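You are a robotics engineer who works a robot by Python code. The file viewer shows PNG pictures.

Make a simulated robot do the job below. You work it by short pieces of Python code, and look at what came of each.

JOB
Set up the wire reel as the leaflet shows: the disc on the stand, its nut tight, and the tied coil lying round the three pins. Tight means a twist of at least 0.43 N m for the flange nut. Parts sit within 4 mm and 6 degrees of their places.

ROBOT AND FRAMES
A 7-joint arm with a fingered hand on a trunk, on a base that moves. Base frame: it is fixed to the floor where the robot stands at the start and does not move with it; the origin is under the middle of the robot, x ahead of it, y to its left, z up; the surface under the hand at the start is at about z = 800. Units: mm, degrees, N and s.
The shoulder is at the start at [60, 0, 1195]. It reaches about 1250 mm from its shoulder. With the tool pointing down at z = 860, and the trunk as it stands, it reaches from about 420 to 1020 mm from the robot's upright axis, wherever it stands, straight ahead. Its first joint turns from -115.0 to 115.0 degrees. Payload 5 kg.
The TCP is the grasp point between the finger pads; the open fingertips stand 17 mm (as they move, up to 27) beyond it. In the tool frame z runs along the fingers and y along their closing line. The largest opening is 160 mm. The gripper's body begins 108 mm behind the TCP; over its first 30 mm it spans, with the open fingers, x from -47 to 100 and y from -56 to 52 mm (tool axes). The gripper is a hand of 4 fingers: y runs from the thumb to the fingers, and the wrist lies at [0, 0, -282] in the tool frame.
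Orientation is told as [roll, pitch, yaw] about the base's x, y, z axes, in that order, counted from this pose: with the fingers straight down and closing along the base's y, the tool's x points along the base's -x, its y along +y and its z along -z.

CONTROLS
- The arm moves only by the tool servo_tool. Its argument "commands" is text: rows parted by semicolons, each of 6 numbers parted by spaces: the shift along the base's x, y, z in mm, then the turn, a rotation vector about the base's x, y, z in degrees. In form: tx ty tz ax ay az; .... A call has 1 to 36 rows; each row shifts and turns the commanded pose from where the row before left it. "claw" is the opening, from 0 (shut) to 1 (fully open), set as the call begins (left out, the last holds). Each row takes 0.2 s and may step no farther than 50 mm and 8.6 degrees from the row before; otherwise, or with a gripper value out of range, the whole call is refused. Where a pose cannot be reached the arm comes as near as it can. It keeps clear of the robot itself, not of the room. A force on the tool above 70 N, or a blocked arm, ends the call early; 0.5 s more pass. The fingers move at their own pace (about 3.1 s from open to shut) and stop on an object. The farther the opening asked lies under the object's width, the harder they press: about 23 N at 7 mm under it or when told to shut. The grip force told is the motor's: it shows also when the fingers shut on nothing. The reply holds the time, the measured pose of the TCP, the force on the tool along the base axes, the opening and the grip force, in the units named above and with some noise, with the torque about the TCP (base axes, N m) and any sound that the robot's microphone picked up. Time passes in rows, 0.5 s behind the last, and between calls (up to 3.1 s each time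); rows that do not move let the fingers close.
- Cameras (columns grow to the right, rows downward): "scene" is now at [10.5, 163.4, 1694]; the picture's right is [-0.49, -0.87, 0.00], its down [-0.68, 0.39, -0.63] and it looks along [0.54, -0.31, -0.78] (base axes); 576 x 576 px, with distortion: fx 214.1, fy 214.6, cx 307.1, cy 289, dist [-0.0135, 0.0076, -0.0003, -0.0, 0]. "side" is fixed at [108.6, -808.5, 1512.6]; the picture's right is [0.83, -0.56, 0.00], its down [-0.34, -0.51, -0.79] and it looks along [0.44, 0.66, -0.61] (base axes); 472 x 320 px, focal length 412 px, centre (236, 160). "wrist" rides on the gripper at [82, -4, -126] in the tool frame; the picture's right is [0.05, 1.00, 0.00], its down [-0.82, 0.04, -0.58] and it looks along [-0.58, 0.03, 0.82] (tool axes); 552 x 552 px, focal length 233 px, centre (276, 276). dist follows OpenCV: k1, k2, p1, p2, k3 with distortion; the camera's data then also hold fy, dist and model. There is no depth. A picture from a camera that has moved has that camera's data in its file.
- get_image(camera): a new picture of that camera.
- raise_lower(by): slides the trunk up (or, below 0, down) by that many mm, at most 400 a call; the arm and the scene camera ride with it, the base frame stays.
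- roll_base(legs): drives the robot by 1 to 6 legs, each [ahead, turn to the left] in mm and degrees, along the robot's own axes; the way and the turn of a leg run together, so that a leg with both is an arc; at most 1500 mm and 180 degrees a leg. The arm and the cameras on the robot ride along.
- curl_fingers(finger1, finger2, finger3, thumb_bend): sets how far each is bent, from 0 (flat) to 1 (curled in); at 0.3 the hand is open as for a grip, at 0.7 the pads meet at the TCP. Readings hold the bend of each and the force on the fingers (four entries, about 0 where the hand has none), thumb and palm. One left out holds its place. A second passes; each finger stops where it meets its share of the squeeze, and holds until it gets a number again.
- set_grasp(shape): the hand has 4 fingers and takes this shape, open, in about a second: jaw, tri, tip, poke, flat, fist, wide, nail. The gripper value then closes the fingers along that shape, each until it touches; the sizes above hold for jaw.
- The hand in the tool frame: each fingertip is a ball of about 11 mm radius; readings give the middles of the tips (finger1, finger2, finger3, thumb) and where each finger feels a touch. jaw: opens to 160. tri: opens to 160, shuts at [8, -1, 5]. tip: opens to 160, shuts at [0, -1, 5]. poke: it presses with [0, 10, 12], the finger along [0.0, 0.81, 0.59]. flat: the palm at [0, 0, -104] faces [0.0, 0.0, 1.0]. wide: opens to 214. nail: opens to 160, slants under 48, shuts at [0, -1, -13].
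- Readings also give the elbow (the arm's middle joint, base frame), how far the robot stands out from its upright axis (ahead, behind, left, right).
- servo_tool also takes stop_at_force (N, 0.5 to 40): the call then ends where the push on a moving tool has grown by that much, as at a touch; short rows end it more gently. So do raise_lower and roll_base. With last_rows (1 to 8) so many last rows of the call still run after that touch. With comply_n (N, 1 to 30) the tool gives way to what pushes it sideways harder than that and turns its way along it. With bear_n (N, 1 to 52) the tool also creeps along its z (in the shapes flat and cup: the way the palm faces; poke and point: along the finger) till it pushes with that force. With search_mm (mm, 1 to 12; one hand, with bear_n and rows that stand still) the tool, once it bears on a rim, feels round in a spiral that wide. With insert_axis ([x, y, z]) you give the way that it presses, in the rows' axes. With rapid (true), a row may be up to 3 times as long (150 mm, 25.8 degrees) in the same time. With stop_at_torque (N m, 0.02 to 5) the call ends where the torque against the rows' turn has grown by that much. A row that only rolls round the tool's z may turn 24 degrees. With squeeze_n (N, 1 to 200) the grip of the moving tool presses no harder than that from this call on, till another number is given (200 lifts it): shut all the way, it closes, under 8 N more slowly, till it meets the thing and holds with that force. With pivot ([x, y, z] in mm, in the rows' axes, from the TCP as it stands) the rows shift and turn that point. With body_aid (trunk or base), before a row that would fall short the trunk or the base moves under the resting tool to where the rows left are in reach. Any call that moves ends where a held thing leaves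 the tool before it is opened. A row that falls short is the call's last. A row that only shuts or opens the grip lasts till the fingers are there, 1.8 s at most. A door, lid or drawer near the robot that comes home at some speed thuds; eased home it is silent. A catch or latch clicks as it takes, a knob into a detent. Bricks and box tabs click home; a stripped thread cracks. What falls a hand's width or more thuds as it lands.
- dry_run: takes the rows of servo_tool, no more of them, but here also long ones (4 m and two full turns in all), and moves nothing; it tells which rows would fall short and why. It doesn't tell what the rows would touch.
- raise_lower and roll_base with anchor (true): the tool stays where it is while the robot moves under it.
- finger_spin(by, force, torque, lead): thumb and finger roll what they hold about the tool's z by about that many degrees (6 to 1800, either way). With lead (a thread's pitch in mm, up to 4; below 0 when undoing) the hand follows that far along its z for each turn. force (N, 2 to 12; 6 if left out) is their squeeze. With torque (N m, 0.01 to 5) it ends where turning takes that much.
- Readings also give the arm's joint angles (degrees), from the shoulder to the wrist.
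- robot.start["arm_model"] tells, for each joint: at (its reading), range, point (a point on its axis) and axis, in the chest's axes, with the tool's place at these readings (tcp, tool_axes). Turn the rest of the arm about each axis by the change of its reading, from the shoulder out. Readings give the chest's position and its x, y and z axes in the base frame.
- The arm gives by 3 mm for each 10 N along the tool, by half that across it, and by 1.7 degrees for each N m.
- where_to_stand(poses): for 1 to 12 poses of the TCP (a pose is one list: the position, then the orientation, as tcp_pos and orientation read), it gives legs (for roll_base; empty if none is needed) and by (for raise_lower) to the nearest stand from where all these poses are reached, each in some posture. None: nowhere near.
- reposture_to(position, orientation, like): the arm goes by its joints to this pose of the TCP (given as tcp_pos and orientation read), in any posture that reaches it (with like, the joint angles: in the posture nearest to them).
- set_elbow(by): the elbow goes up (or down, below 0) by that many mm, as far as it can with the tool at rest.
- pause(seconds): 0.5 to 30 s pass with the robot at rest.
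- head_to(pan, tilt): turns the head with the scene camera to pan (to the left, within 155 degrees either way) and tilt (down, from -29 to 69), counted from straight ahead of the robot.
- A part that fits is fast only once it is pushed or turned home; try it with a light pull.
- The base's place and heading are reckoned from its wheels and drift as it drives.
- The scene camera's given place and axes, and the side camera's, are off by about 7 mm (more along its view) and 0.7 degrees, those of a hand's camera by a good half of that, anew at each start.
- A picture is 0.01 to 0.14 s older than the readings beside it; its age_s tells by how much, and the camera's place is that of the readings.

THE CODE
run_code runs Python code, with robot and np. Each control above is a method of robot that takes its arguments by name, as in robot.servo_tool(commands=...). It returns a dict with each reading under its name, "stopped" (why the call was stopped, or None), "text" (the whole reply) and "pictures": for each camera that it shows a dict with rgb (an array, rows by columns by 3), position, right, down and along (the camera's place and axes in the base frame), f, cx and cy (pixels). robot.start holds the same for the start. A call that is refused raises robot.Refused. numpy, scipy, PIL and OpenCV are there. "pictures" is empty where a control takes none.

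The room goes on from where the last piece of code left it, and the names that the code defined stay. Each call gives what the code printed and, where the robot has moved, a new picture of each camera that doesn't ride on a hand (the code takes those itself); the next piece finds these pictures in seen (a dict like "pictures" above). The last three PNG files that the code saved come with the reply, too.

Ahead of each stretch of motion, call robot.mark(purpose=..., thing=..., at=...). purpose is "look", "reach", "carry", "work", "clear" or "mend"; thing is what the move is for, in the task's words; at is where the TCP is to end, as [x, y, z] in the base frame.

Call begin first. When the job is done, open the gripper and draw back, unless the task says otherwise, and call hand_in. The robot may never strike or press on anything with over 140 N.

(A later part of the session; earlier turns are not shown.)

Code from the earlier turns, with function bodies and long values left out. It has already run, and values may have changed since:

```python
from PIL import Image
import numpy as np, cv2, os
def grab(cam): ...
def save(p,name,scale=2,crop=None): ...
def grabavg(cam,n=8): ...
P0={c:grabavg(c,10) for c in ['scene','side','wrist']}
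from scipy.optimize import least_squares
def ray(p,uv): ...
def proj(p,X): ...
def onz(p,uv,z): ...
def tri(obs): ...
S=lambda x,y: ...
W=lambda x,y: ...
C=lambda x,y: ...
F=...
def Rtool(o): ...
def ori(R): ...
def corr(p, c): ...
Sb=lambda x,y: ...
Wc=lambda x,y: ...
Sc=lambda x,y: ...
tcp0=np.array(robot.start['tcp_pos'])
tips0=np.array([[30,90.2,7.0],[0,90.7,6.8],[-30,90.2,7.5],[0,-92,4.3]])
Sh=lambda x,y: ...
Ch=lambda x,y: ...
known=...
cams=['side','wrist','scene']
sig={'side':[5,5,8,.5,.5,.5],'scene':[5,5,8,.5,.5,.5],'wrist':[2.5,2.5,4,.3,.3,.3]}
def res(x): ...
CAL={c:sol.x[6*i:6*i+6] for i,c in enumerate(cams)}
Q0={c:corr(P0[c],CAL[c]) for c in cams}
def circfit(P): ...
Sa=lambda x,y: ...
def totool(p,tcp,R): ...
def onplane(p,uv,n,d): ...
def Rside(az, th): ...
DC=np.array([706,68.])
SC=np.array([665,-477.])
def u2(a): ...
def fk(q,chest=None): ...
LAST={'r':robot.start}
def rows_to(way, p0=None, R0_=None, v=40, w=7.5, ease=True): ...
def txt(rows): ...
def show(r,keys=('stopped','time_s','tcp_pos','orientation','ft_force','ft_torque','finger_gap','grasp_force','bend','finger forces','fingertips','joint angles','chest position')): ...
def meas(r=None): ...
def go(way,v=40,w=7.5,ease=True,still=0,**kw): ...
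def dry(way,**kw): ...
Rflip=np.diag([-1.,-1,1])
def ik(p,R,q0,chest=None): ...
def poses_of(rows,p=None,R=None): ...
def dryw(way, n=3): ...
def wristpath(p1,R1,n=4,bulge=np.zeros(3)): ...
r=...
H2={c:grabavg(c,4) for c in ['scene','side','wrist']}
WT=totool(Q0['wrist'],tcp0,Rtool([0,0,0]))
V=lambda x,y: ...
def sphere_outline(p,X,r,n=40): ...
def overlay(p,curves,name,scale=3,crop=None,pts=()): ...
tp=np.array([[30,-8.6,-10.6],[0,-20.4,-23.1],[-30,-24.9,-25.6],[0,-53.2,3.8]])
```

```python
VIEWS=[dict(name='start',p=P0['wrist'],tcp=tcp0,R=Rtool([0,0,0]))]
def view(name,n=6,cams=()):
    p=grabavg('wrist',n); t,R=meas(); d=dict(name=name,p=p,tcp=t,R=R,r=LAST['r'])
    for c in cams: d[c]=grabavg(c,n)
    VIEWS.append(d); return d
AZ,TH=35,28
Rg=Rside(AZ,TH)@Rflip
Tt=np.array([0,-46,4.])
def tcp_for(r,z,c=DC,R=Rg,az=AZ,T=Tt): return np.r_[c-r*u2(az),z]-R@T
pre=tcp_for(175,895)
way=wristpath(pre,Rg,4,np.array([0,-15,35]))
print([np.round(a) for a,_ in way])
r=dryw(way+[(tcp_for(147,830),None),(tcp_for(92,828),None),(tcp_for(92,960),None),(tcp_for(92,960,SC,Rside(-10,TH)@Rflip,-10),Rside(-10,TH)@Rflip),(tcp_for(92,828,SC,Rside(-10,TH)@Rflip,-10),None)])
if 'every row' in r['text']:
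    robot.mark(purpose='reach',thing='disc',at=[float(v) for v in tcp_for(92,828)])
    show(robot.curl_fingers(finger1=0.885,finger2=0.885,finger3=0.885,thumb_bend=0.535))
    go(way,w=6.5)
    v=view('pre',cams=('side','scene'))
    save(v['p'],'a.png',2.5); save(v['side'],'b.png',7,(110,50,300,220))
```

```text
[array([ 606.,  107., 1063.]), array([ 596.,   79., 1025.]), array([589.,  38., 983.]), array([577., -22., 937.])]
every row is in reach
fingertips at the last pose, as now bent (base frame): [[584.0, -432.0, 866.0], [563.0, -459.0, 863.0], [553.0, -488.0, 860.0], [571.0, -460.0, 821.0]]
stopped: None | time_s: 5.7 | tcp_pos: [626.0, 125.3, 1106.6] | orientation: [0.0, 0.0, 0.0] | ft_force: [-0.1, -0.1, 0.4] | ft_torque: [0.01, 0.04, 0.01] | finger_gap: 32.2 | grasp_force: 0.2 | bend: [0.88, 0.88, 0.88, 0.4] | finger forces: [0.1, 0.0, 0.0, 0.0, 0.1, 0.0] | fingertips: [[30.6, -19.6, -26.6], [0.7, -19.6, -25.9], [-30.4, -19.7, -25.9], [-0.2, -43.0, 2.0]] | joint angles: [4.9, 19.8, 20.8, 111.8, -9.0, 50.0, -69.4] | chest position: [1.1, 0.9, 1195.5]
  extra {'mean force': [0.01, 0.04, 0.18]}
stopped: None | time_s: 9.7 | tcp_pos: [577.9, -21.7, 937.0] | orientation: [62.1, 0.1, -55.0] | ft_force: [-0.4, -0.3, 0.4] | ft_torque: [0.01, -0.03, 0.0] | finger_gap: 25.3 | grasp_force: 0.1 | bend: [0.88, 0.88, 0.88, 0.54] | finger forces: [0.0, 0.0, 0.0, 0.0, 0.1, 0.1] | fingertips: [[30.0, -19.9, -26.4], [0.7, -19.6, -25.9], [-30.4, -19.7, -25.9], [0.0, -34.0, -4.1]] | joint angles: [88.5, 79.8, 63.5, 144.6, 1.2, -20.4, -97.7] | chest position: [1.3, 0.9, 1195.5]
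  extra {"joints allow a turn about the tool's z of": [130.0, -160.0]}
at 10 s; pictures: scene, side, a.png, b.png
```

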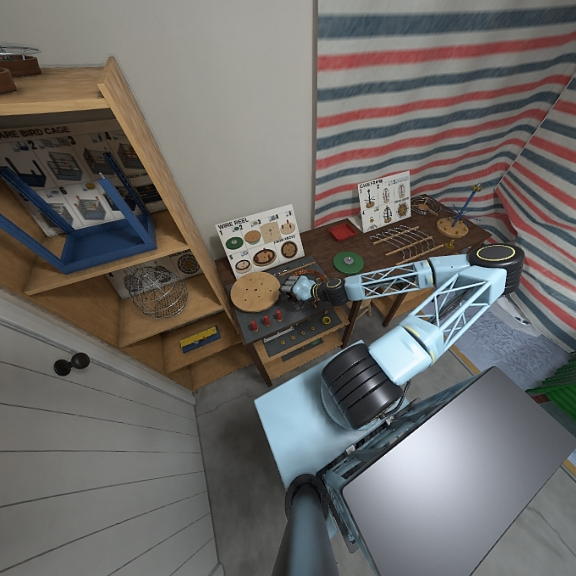

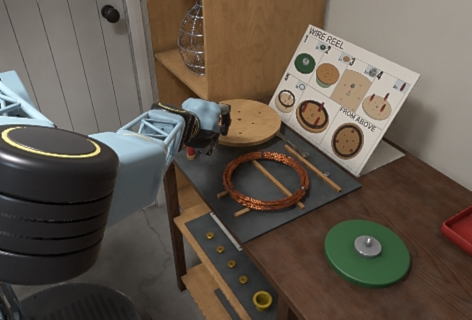

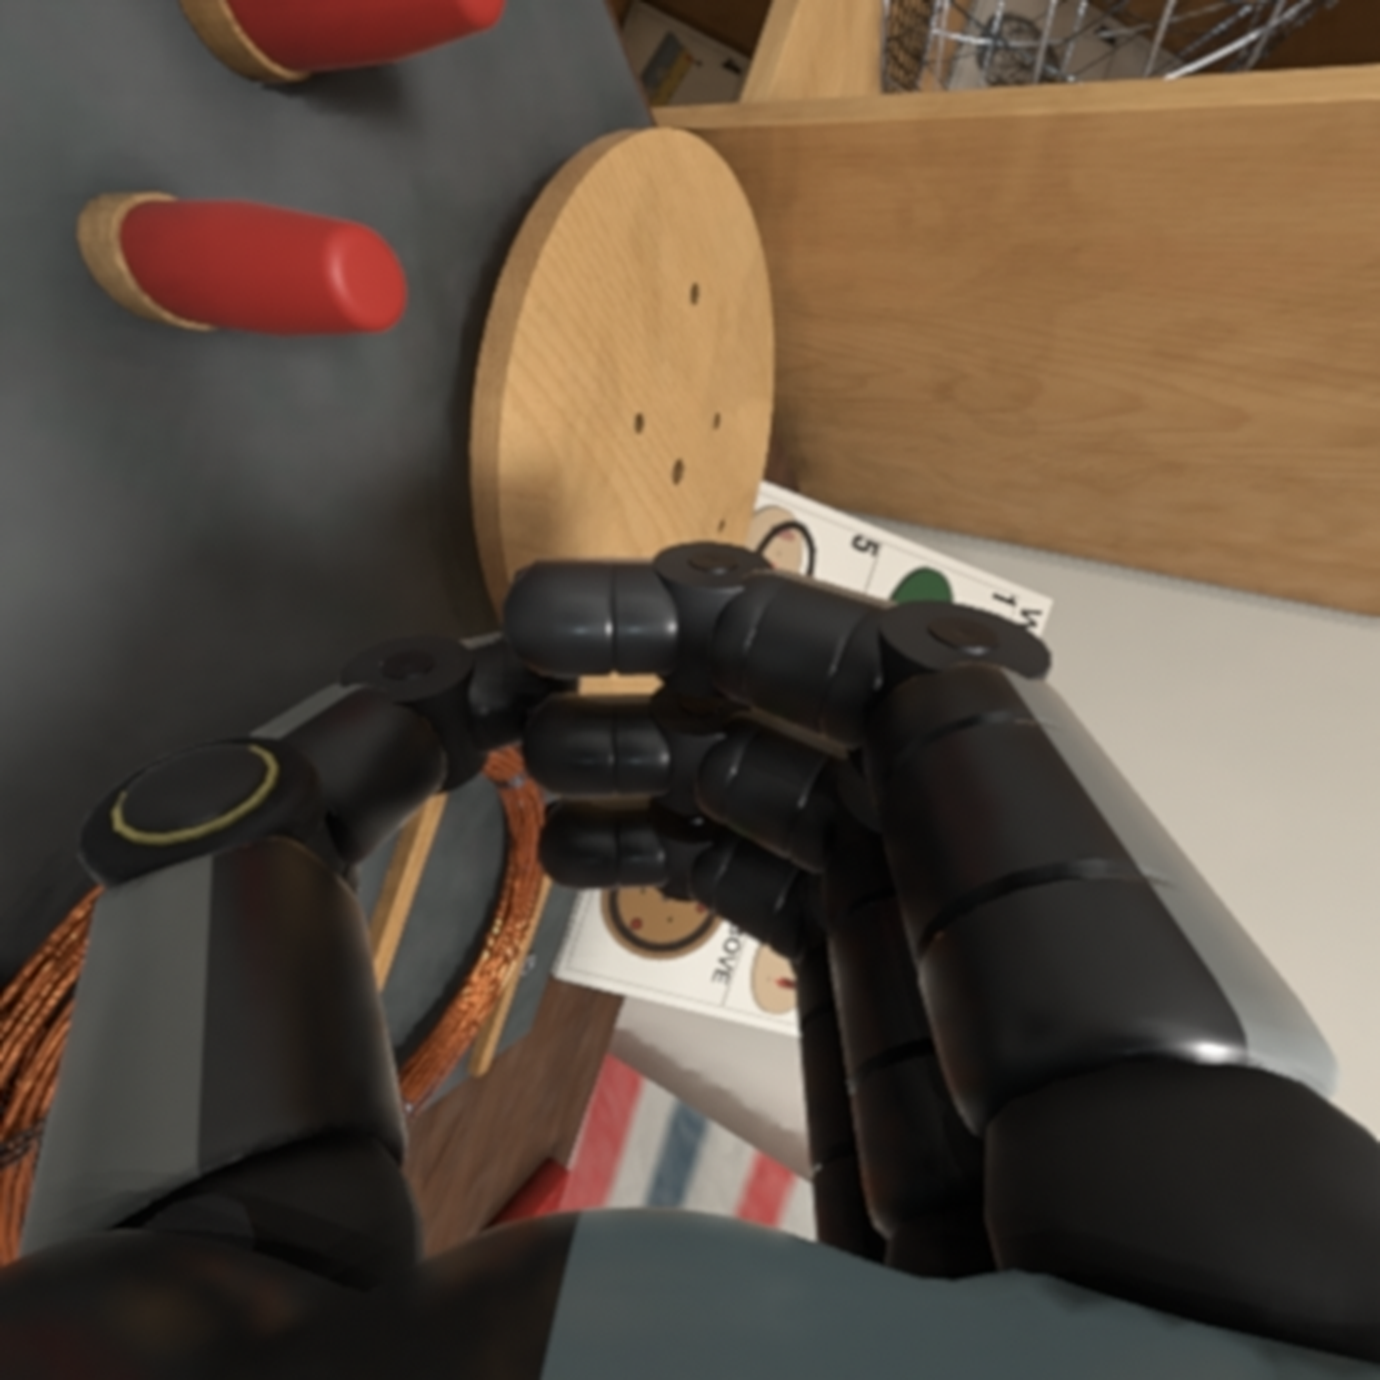

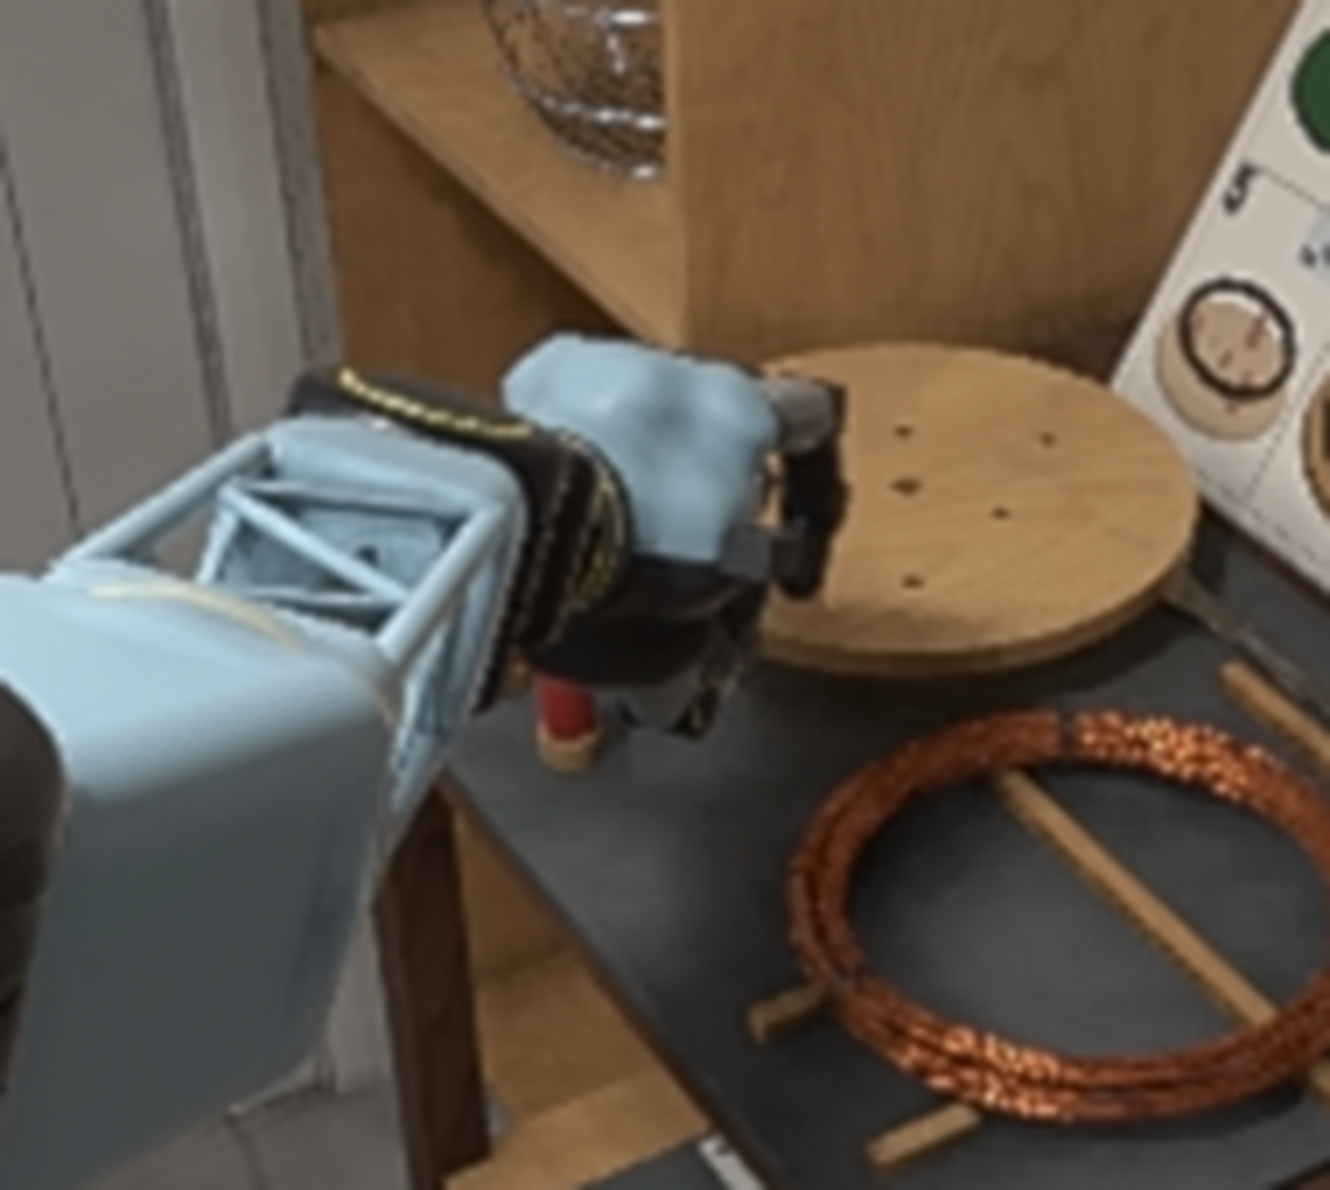

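```python
def blob(p,uv,rad=3.5,dark=True):
    g=p['rgb'].astype(float).mean(2); u,v=uv
    for _ in range(4):
        x0,y0=int(u-rad-3),int(v-rad-3); sub=g[y0:y0+int(2*rad+7),x0:x0+int(2*rad+7)]
        Y,X=np.mgrid[y0:y0+sub.shape[0],x0:x0+sub.shape[1]]+0.5; d=np.hypot(X-u,Y-v)
        bg=np.median(sub[(d>rad)&(d<rad+2)]); w=(bg-sub) if dark else (sub-bg)
        w=np.clip(w-0.25*w[d<rad].max(),0,None)*(d<rad); u,v=(w*X).sum()/w.sum(),(w*Y).sum()/w.sum()
    return np.array([u,v])
IMG={'side':('side',P0['side']),'scene':('scene',P0['scene']),'w0':('wrist',P0['wrist']),'w1':('wrist',VIEWS[1]['p'])}
OBS=[]  # image, feature, uv, sigma
holes=['ctr','o1','i1','o2','i2','i3','o3']
for k,v in F.items():
    for im,uv in zip(['side','w0','scene'],v):
        if uv is None: continue
        if k in holes: OBS.append((im,k,blob(IMG[im][1],uv,3.5 if im=='w0' else 2.5),0.2))
        else: OBS.append((im,k,uv,1.0 if k[:3] in('tie','sti','st1') else 0.6))
for k,uv in dict(o2=(695,293),i1=(639,423),ctr=(678,471),i3=(716,421),o3=(722,526)).items(): OBS.append(('w1',k,blob(IMG['w1'][1],V(*uv),5.5 if k in('ctr','o2','i1') else 4),0.3))
OBS+=[('w1','pin1',V(366,277),1.5),('w1','nut',V(528,965),0.8),('w1','leafBR',V(553,976),0.6),('side','leafBR',S(1076,527),0.6),('w1','leafTL',V(1054,600),0.6),('w1','tie3',V(510,782),1.5)]
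def rawtool(v): return totool(v['p'],v['tcp'],v['R'])
print(rawtool(VIEWS[0])['position'],rawtool(VIEWS[1])['position'],rawtool(VIEWS[1])['along'],rawtool(VIEWS[0])['along'])
RT=rawtool(VIEWS[0])
TIPOBS=[(tp[0],proj(WT,tp[0])+[-7,-5.6]),(tp[1],proj(WT,tp[1])+[-5.5,-5]),(tp[2],proj(WT,tp[2])+[-6,-3]),(tp[3],proj(WT,tp[3])+[-5.3,-6.5]),
        (tips0[3],proj(WT,tips0[3])+[-5.5,-6]),(tips0[0],proj(WT,tips0[0])+[-3.5,-4.2]),(tips0[1],proj(WT,tips0[1])+[-4,-2.5]),(tips0[2],proj(WT,tips0[2])+[-2.5,-0.5])]
PLANES=[holes,['matNL','matFR'],['leafTL','leafTR']]
def BA(vs=(0.4,0.08),verbose=True):
    global CAL,PT,QI
    nm=sorted(set(o[1] for o in OBS)); nm=[k for k in nm if sum(o[1]==k for o in OBS)>1]; ob=[o for o in OBS if o[1] in nm]
    wi=[k for k in IMG if IMG[k][0]=='wrist']
    X0=np.array([tri([(corr(IMG[o[0]][1],CAL[IMG[o[0]][0]]),o[2]) for o in ob if o[1]==k])[0] for k in nm]); n0=18+6*len(wi)
    def cam(x):
        cs={c:x[6*i:6*i+6] for i,c in enumerate(cams)}
        return cs,{k:corr(p,cs[c]+(x[18+6*wi.index(k):24+6*wi.index(k)] if c=='wrist' else 0)) for k,(c,p) in IMG.items()}
    def res(x):
        cs,Q=cam(x); X=dict(zip(nm,x[n0:].reshape(-1,3))); r=[]
        for im,k,uv,s in ob: r+=list((proj(Q[im],X[k])-uv)/s)
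        for c in cams: r+=list(cs[c]/sig[c])
        r+=list((x[18:n0].reshape(-1,6)/np.repeat(vs,3)).ravel())
        for c,uv,Xk in known: r+=list((proj(Q[c],Xk)-uv)/0.8)
        T=corr(RT,cs['wrist'])
        for Xk,uv in TIPOBS: r+=list((proj(T,Xk)-uv)/2.5)
        for pl in PLANES: r+=[(X[k][2]-X[pl[0]][2])/0.3 for k in pl[1:] if k in X]
        return np.array(r)
    s=least_squares(res,np.r_[np.concatenate([CAL[c] for c in cams]),np.zeros(6*len(wi)),X0.ravel()],loss='soft_l1')
    CAL,QI=cam(s.x); PT=dict(zip(nm,s.x[n0:].reshape(-1,3)))
    print(CAL,round(s.cost,1)); 
    if verbose:
        print(s.x[18:n0].reshape(-1,6))
        for k in nm: print(k,PT[k],[(o[0],np.round(proj(QI[o[0]],PT[k])-o[2],1).tolist()) for o in ob if o[1]==k])
BA()
save(VIEWS[1]['p'],'a.png',6,(170,40,330,270)); save(VIEWS[1]['p'],'b.png',8,(20,0,180,145))
```

```text
[  81.5   -6.4 -125.8] [  81.06   -5.27 -125.48] [-0.58  0.03  0.82] [-0.58  0.03  0.82]
{'side': array([-1.38,  0.07, -2.6 ,  0.07, -0.01, -0.05]), 'wrist': array([ 5.83, -2.84,  7.15,  0.16,  0.1 , -0.13]), 'scene': array([-1.47,  2.97, -4.94, -0.5 , -0.36, -0.39])} 26.7
[[ 0.18 -0.35 -0.03  0.06  0.02  0.02]
 [ 0.14  0.21  0.15 -0.04  0.01 -0.01]]
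ctr [709.41  71.21 850.35] [('side', [-0.1, 0.0]), ('w0', [-0.0, 0.0]), ('scene', [-0.2, 0.1]), ('w1', [-0.1, 0.1])]
i1 [663.81  72.86 850.37] [('side', [-0.1, -0.0]), ('w0', [0.1, -0.0]), ('scene', [-0.1, 0.0]), ('w1', [-0.0, 0.2])]
i2 [731.29  30.54 850.36] [('side', [0.2, -0.1]), ('w0', [0.1, -0.1]), ('scene', [0.2, -0.1])]
i3 [733.85 109.85 850.32] [('side', [-0.0, 0.0]), ('w0', [-0.0, -0.0]), ('scene', [-0.1, 0.1]), ('w1', [0.1, 0.0])]
leafBR [ 853.64 -286.51  804.57] [('w1', [0.5, 0.0]), ('side', [-0.2, 1.2])]
leafTL [1012.42  128.63 1064.93] [('side', [-0.3, 0.2]), ('w0', [-0.1, 0.2]), ('w1', [-0.8, -0.2])]
leafTR [1000.56 -289.39 1064.87] [('side', [-0.2, 0.1]), ('w0', [-0.1, 0.3]), ('scene', [0.0, -0.4])]
matFR [ 827.1  -319.54  809.43] [('side', [0.3, -0.5]), ('w0', [-0.0, -0.3])]
matNL [480.64 209.52 809.45] [('side', [-1.1, -0.1]), ('w0', [-0.1, 0.2]), ('scene', [0.2, 0.5])]
nut [ 779.22 -240.34  818.36] [('side', [-0.2, -0.0]), ('w0', [0.2, 0.1]), ('scene', [0.6, -0.2]), ('w1', [-0.1, 0.2])]
o1 [670.13   7.85 850.37] [('side', [0.2, -0.0]), ('w0', [0.0, -0.1]), ('scene', [0.0, 0.0])]
o2 [674.65 137.26 850.27] [('side', [0.3, -0.1]), ('w0', [-0.1, -0.0]), ('scene', [0.0, -0.1]), ('w1', [0.1, -0.2])]
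o3 [784.65  68.96 850.38] [('side', [0.0, 0.0]), ('w0', [0.1, -0.0]), ('scene', [0.1, 0.0]), ('w1', [0.0, 0.1])]
pin1 [518.54  30.26 882.99] [('side', [-0.1, 0.4]), ('w0', [0.1, -0.1]), ('scene', [-0.1, -0.2]), ('w1', [0.3, 0.1])]
pin2 [519.91  89.96 884.43] [('side', [-0.5, 0.2]), ('w0', [-0.0, 0.1]), ('scene', [-0.1, -0.4])]
pin3 [521.59 148.89 884.14] [('side', [-0.5, 0.0]), ('w0', [-0.0, 0.1]), ('scene', [0.1, -0.1])]
st1 [ 492.27 -151.86  821.84] [('side', [0.1, -0.0]), ('w0', [0.0, -0.0])]
stickL [770.81 -79.78 816.35] [('side', [-0.1, 0.1]), ('w0', [-0.3, 0.3]), ('scene', [-0.5, 1.1])]
stickR [ 759.95 -307.03  819.54] [('side', [-0.2, 0.2]), ('w0', [-0.0, 0.2])]
tie1 [ 518.94 -172.32  840.76] [('side', [0.5, -0.1]), ('w0', [0.1, -0.2])]
tie2 [ 668.32 -263.52  839.63] [('side', [-1.8, 0.7]), ('w0', [-0.2, 0.9])]
tie3 [677.06 -92.78 833.23] [('side', [0.5, 0.9]), ('w0', [-0.8, -0.4]), ('w1', [1.1, -3.9])]
at 10 s; pictures: a.png, b.png
```

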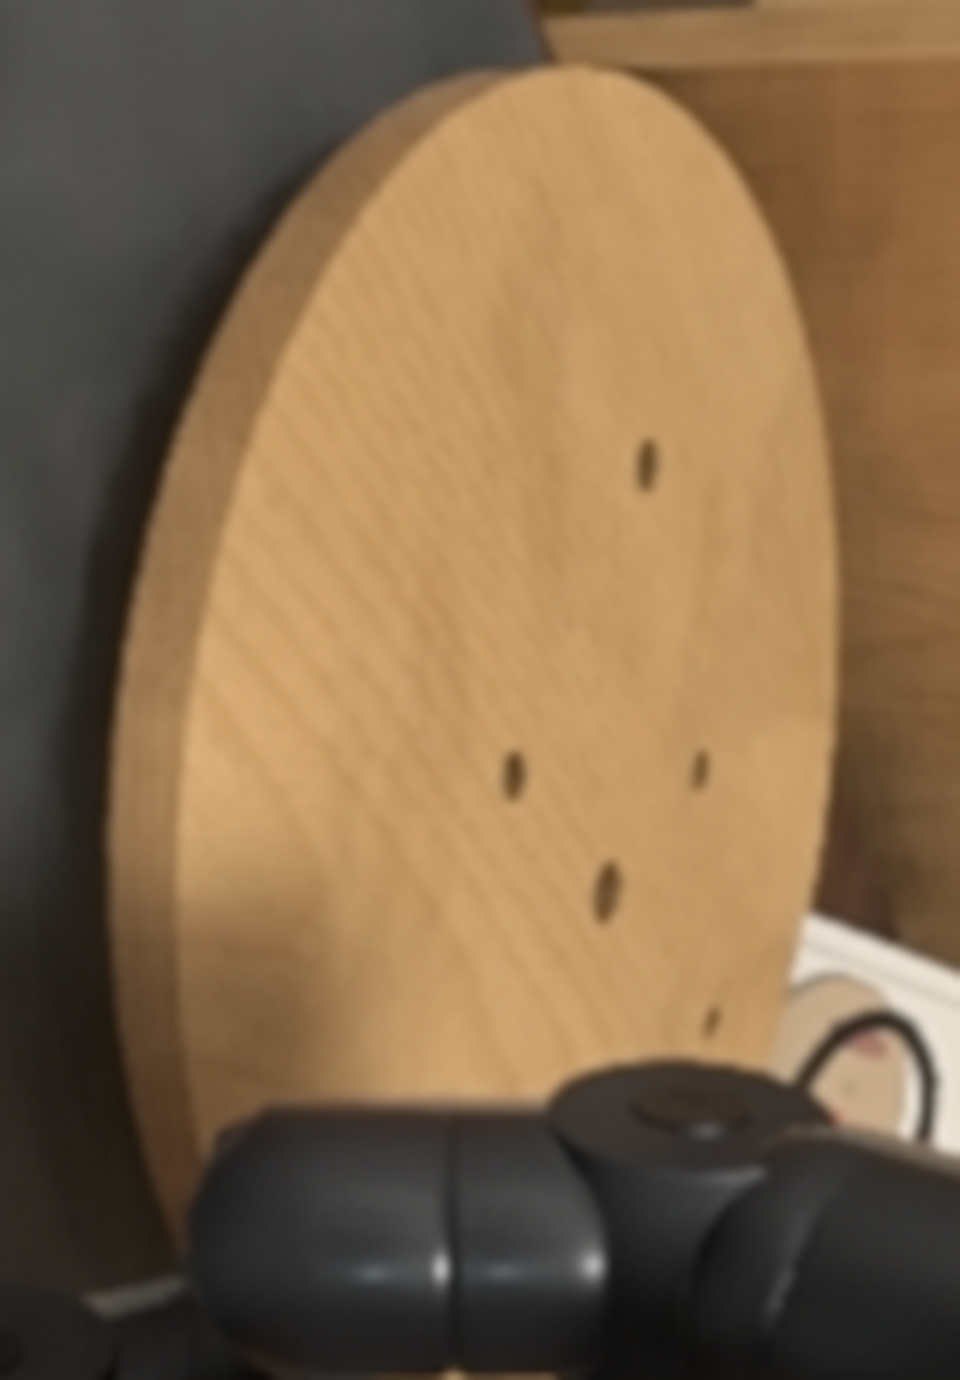

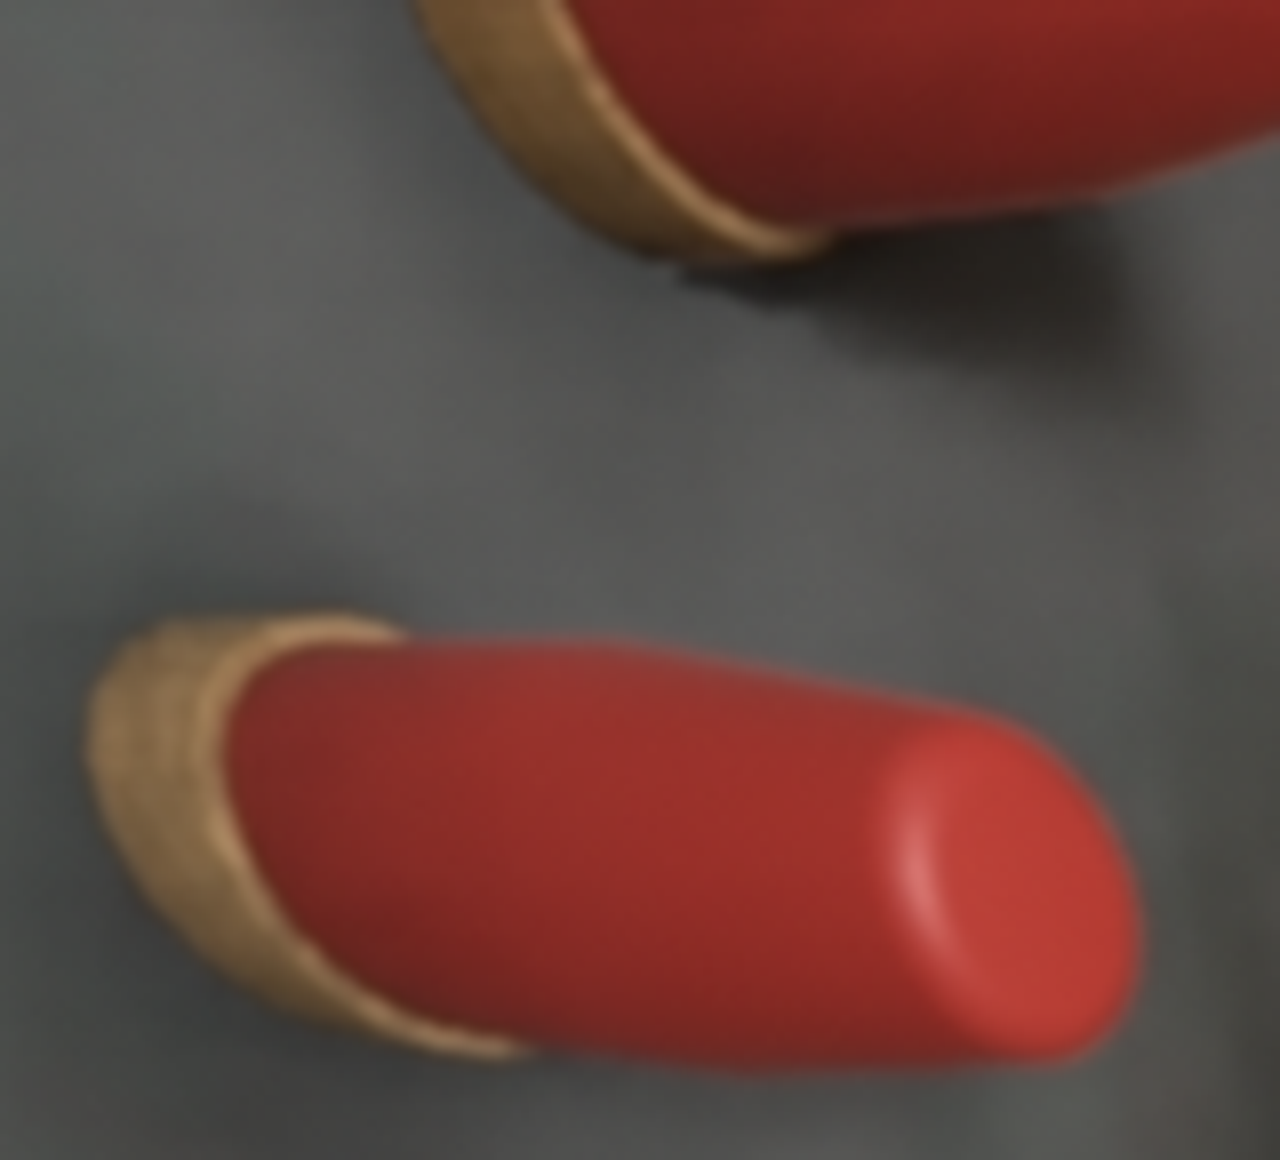

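```python
A6=lambda x,y:np.array([x/6+170,y/6+40]); B8=lambda x,y:np.array([x/8+20,y/8])
q=QI['w1']; DC=PT['ctr'][:2].copy(); ZD=PT['ctr'][2]
print('rim r',[round(np.linalg.norm(onz(q,A6(*u),ZD)[:2]-DC),1) for u in [(178,850),(200,620),(290,350),(420,150),(575,67),(750,200),(838,600),(185,1050)]])
for t in (10,12,14): print(t,[round(np.linalg.norm(onz(q,A6(*u),ZD-t)[:2]-DC),1) for u in [(107,850),(130,600),(220,335),(350,148),(120,1020)]])
for z in (806,808,810,812): print('holder base',z,circfit([onz(q,B8(*u),z) for u in [(160,622),(105,670),(88,740),(120,860),(200,955),(310,1015)]]))
for z in (820,822,824): print('holder top',z,circfit([onz(q,B8(*u),z) for u in [(400,632),(330,612),(240,640),(195,740),(230,880),(330,995),(460,1057),(520,1052)]]))
for z in (882,884): print('pin top',z,circfit([onz(q,B8(*u),z) for u in [(960,712),(1060,765),(1130,880),(1140,960),(1070,1058),(990,1045),(905,940),(885,810)]]))
WT=corr(RT,CAL['wrist'])
for x in (14,16):
    print('th .535',[onplane(WT,V(*u),[1,0,0],x) for u in [(407,663),(197,790)]])
    print('th .5  ',[onplane(WT,V(*u),[1,0,0],x) for u in [(387,668),(165,795)]])
    print('th .3  ',[onplane(WT,W(*u),[1,0,0],x) for u in [(197,529),(158,633)]])
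print('f1',[onplane(WT,V(*u),[1,0,0],42.5) for u in [(712,562),(965,636)]])
```

```text
rim r [np.float64(124.0), np.float64(124.7), np.float64(123.5), np.float64(123.3), np.float64(123.8), np.float64(123.5), np.float64(125.1), np.float64(123.9)]
10 [np.float64(126.5), np.float64(126.7), np.float64(125.3), np.float64(124.3), np.float64(125.8)]
12 [np.float64(124.5), np.float64(124.8), np.float64(123.7), np.float64(123.3), np.float64(123.9)]
14 [np.float64(122.6), np.float64(122.9), np.float64(122.2), np.float64(122.4), np.float64(122.0)]
holder base 806 (array([520.8,  31.4]), np.float64(11.7), array([ 0.2, -0.1, -0.2,  0.1,  0.2, -0.1]))
holder base 808 (array([520. ,  30.9]), np.float64(11.6), array([ 0.2, -0.1, -0.2,  0.1,  0.2, -0.1]))
holder base 810 (array([519.2,  30.4]), np.float64(11.5), array([ 0.2, -0.1, -0.2,  0.1,  0.2, -0.1]))
holder base 812 (array([518.5,  29.8]), np.float64(11.4), array([ 0.2, -0.1, -0.2,  0.1,  0.2, -0.1]))
holder top 820 (array([521.1,  31.3]), np.float64(12.3), array([ 0. ,  0.2, -0.1, -0.2,  0.1,  0.1,  0.1, -0.2]))
holder top 822 (array([520.2,  30.7]), np.float64(12.1), array([ 0. ,  0.2, -0.1, -0.2,  0.1,  0.1,  0.1, -0.2]))
holder top 824 (array([519.4,  30.2]), np.float64(12.0), array([ 0. ,  0.2, -0.1, -0.2,  0.1,  0.1,  0.1, -0.2]))
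pin top 882 (array([519.6,  30.4]), np.float64(7.9), array([ 0.2, -0.2, -0. ,  0.1, -0.1,  0.1, -0. , -0.1]))
pin top 884 (array([518.3,  29.5]), np.float64(7.8), array([ 0.2, -0.2, -0. ,  0.1, -0.1,  0.1, -0. , -0.1]))
th .535 [array([ 14.  , -54.11, -19.26]), array([ 14.  , -70.61, -55.94])]
th .5   [array([ 14.  , -57.2 , -21.37]), array([ 14.  , -74.37, -57.18])]
th .3   [array([ 14.  , -84.64, -21.22]), array([ 14.  , -70.37, -56.19])]
th .535 [array([ 16.  , -52.49, -22.26]), array([ 16.  , -68.48, -57.83])]
th .5   [array([ 16.  , -55.48, -24.31]), array([ 16.  , -72.13, -59.03])]
th .3   [array([ 16.  , -82.09, -24.16]), array([ 16.  , -68.25, -58.07])]
f1 [array([ 42.5 ,   5.12, -28.07]), array([ 42.5 ,  39.06, -49.22])]
at 10 s; pictures: none, as the robot has not moved
```

```python
for Xk,uv in TIPOBS: print(np.round(proj(WT,Xk)-uv,1),end=' ')
print()
robot.mark(purpose='reach',thing='disc',at=[float(v) for v in tcp_for(92,824,DC,Rside(AZ,23)@Rflip,AZ,np.array([0,-53,3.8]))])
show(robot.curl_fingers(finger1=0.91,finger2=0.91,finger3=0.91,thumb_bend=0.5))
TH=23; Rg=Rside(AZ,TH)@Rflip; Tt=np.array([0,-53.2,3.8])
go([(tcp_for(160,850,DC,Rg,AZ,Tt),Rg),(tcp_for(146,831,DC,Rg,AZ,Tt),Rg)],v=14,w=2)
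v=view('pre2',cams=('side',))
def tipsof(r=None): return np.array((r or LAST['r'])['fingertips'])
def ring(c,r,z,n=120):
    t=np.linspace(0,2*np.pi,n); return np.c_[c[0]+r*np.cos(t),c[1]+r*np.sin(t),np.full(n,z)]
def wc(v): return corr(v['p'],CAL['wrist'])
q=wc(v)
overlay(v['p'],[sphere_outline(WT,t,11) for t in tipsof()]+[proj(q,ring(DC,124,ZD)),proj(q,ring(DC,124,ZD-12))],'a.png',4,(20,20,380,380))
save(v['p'],'b.png',6,(100,160,320,370))
```

```text
[-0.2 -0. ] [-1.8  0.7] [-0.6 -0.2] [-1.6  2.4] [-2.3  1.8] [-0.1 -0.7] [ 0.6 -1.2] [-0.7 -2.3] 
stopped: None | time_s: 10.5 | tcp_pos: [577.8, -21.7, 937.3] | orientation: [62.1, 0.1, -55.0] | ft_force: [0.6, -0.2, -0.2] | ft_torque: [-0.03, -0.02, -0.02] | finger_gap: 30.9 | grasp_force: 0.1 | bend: [0.91, 0.91, 0.91, 0.45] | finger forces: [0.0, 0.1, 0.1, 0.1, 0.1, 0.0] | fingertips: [[29.8, -21.9, -31.8], [-0.5, -21.9, -33.2], [-30.0, -22.1, -33.6], [-0.4, -39.8, -3.3]] | joint angles: [88.4, 79.8, 63.6, 144.6, 1.3, -20.5, -97.7] | chest position: [1.0, 0.6, 1195.4]
  extra {'mean force': [0.09, -0.06, -0.15]}
stopped: None | time_s: 12.4 | tcp_pos: [605.0, -1.7, 881.4] | orientation: [67.0, -0.1, -54.9] | ft_force: [0.3, 0.2, 0.4] | ft_torque: [-0.03, -0.03, 0.04] | finger_gap: 31.1 | grasp_force: 0.0 | bend: [0.91, 0.91, 0.91, 0.45] | finger forces: [0.0, 0.0, 0.1, 0.0, 0.2, 0.1] | fingertips: [[29.8, -21.9, -31.8], [-0.5, -21.9, -33.2], [-30.0, -22.1, -33.6], [-0.4, -39.8, -3.3]] | joint angles: [86.9, 92.7, 58.9, 139.1, -8.0, -21.4, -100.5] | chest position: [1.0, 0.6, 1195.4]
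  extra {"joints allow a turn about the tool's z of": [90.0, -190.0]}
at 12 s; pictures: scene, side, a.png, b.png
```

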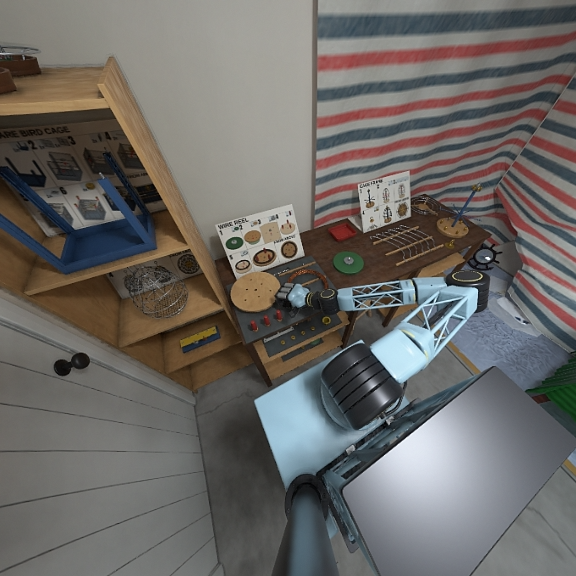

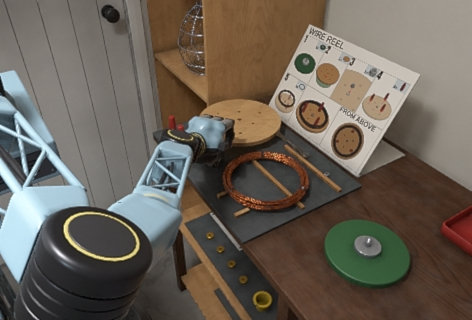

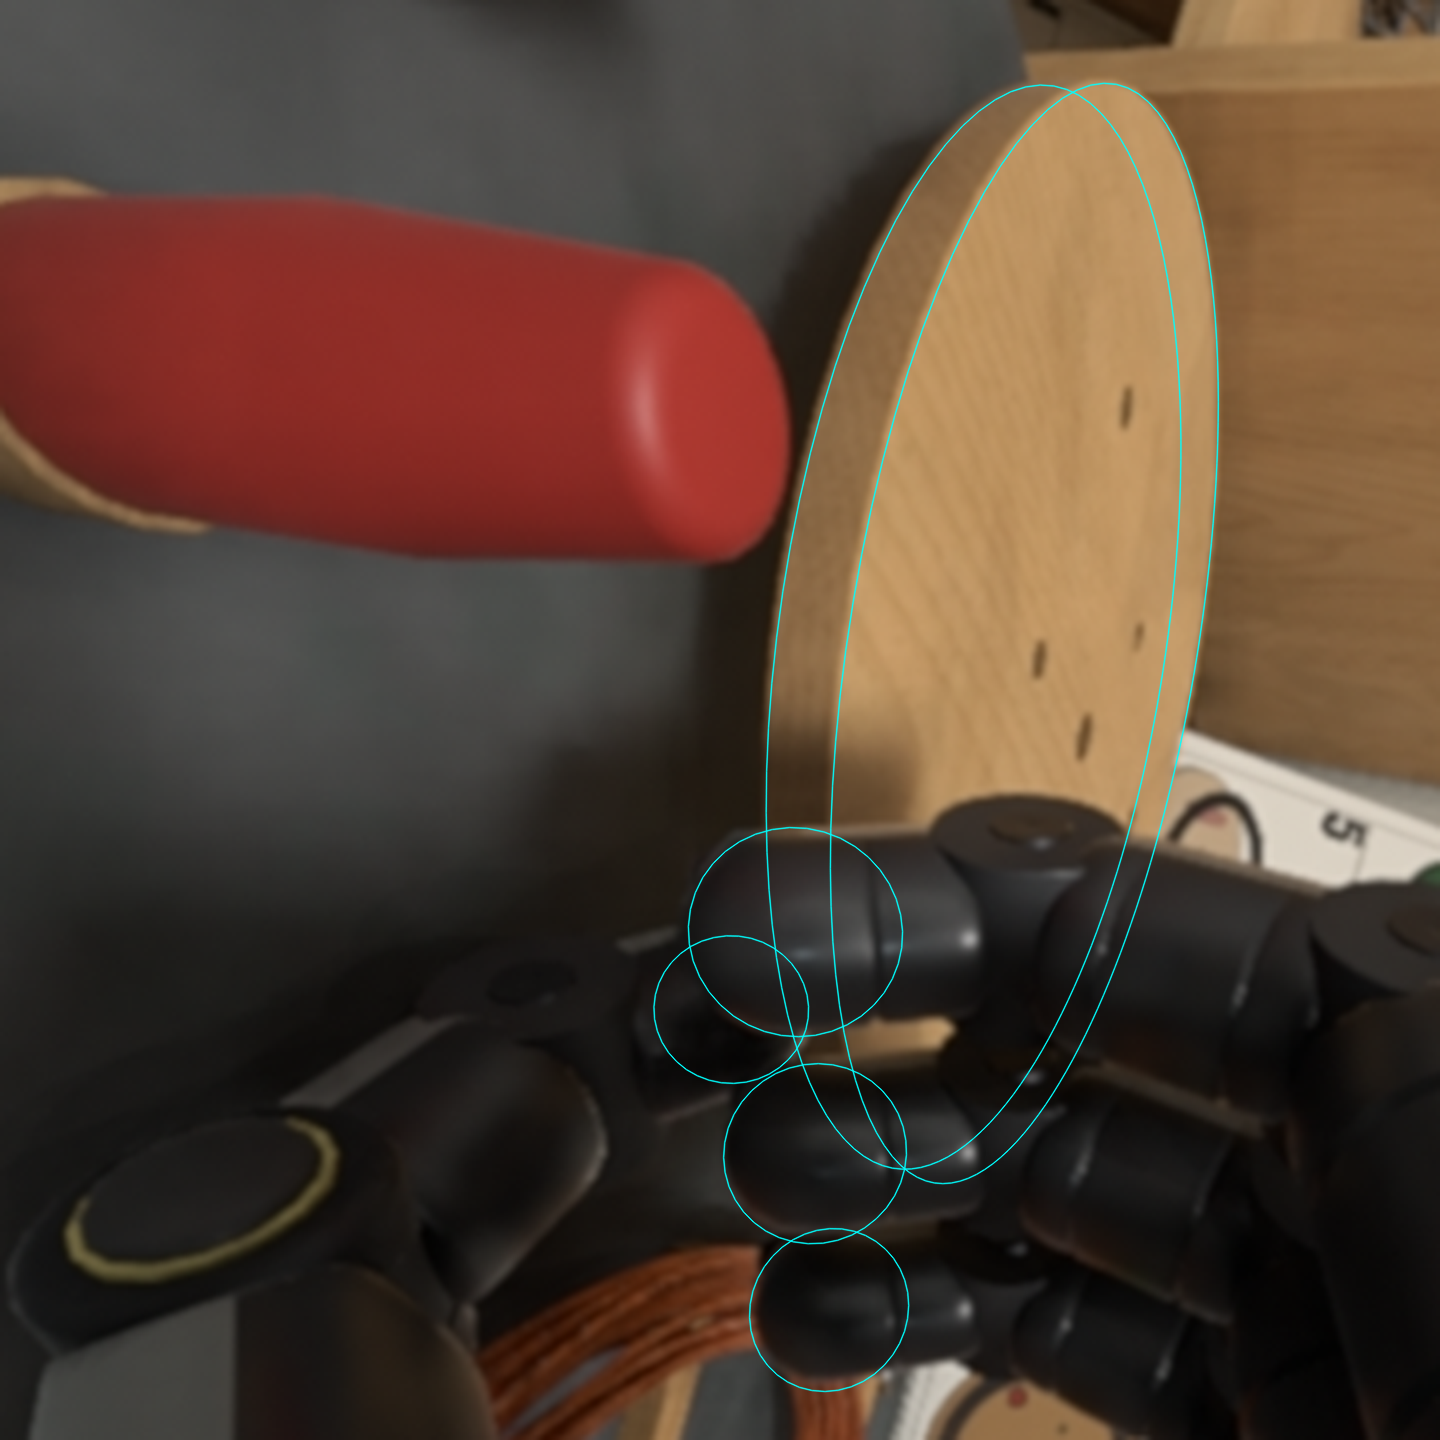

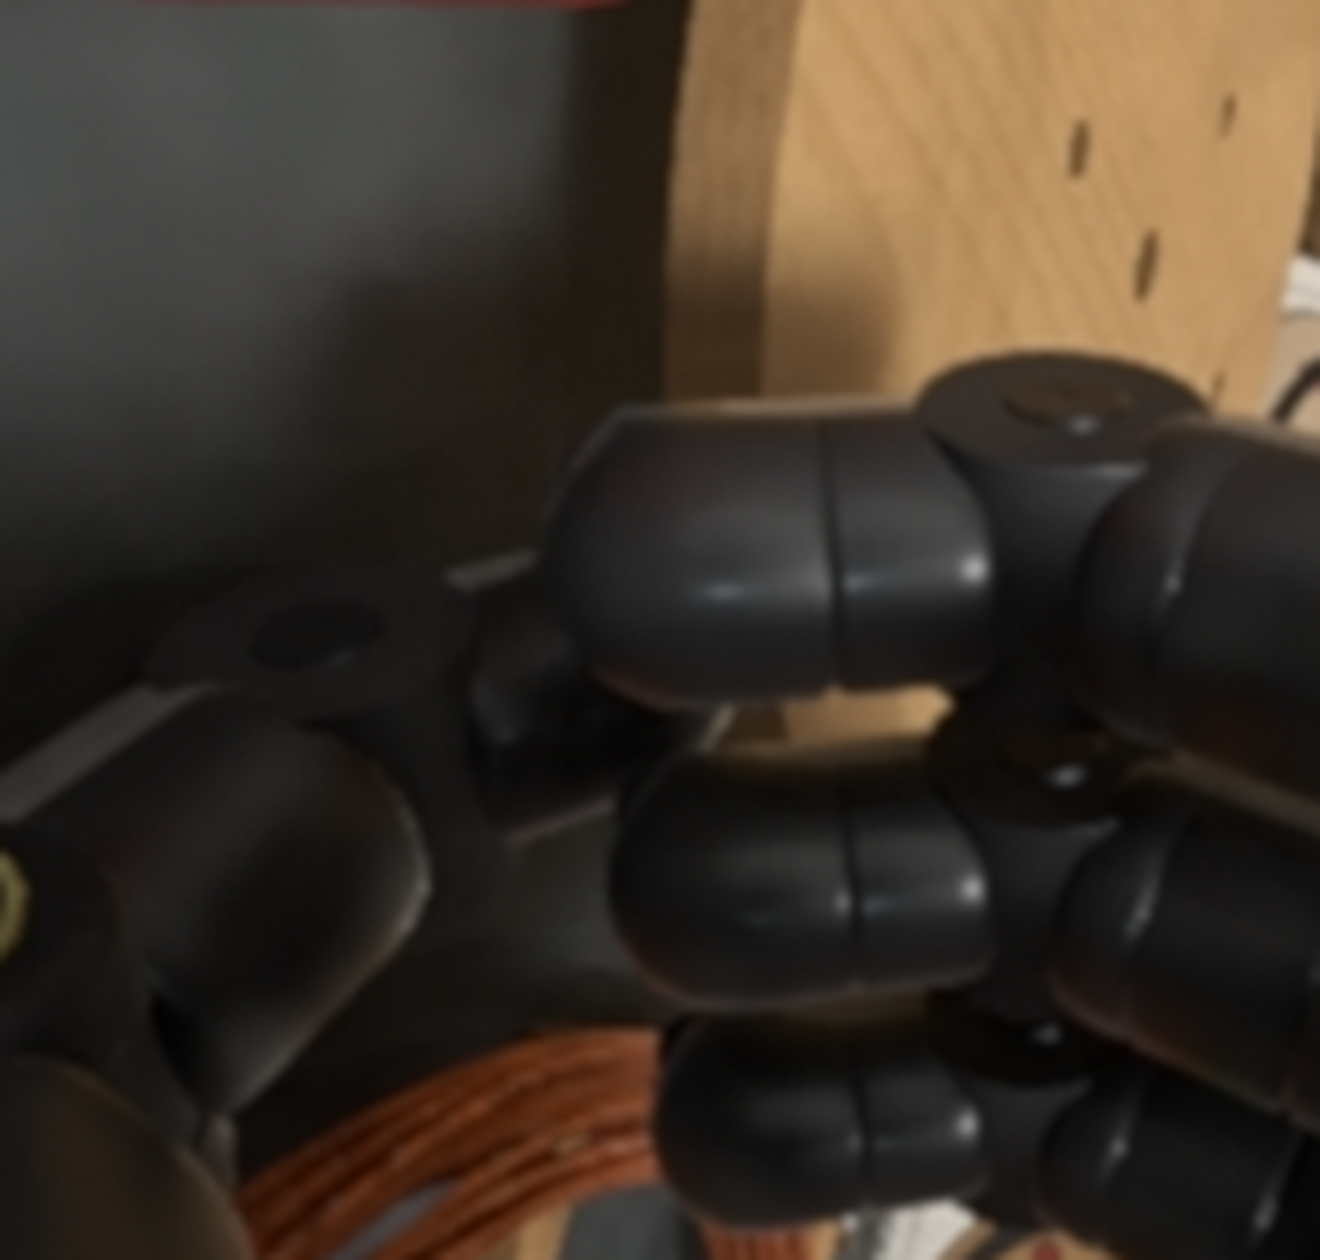

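```python
def dh(T,th=None):
    t=np.radians(TH if th is None else th); T=np.atleast_2d(T)
    return np.c_[-np.cos(t)*T[:,1]+np.sin(t)*T[:,2], np.sin(t)*T[:,1]+np.cos(t)*T[:,2]]
r=robot.curl_fingers(thumb_bend=0.43); show(r); LAST['r']=r; print(dh(tipsof()))
v=view('pre3'); q=wc(v)
def gam(p,g=0.6):
    p=dict(p); p['rgb']=(255*(p['rgb']/255.)**g).astype(np.uint8); return p
overlay(gam(v['p']),[sphere_outline(WT,t,11) for t in tipsof()],'a.png',5,(0,190,290,400))
```

```text
stopped: None | time_s: 13.2 | tcp_pos: [604.9, -1.5, 881.6] | orientation: [67.0, -0.1, -54.9] | ft_force: [0.5, -0.6, 0.2] | ft_torque: [0.02, -0.03, 0.01] | finger_gap: 40.6 | grasp_force: 0.0 | bend: [0.91, 0.91, 0.91, 0.4] | finger forces: [0.0, 0.1, 0.0, 0.0, 0.0, 0.0] | fingertips: [[29.8, -21.9, -31.8], [-0.5, -21.9, -33.2], [-30.0, -22.1, -33.6], [0.1, -55.0, -0.3]] | joint angles: [86.9, 92.7, 58.9, 139.2, -8.0, -21.4, -100.5] | chest position: [1.1, 0.6, 1195.4]
  extra {'mean force': [0.23, 0.09, 0.09]}
[[  7.73 -37.83]
 [  7.19 -39.12]
 [  7.21 -39.56]
 [ 50.51 -21.77]]
at 13 s; pictures: scene, side, a.png
```

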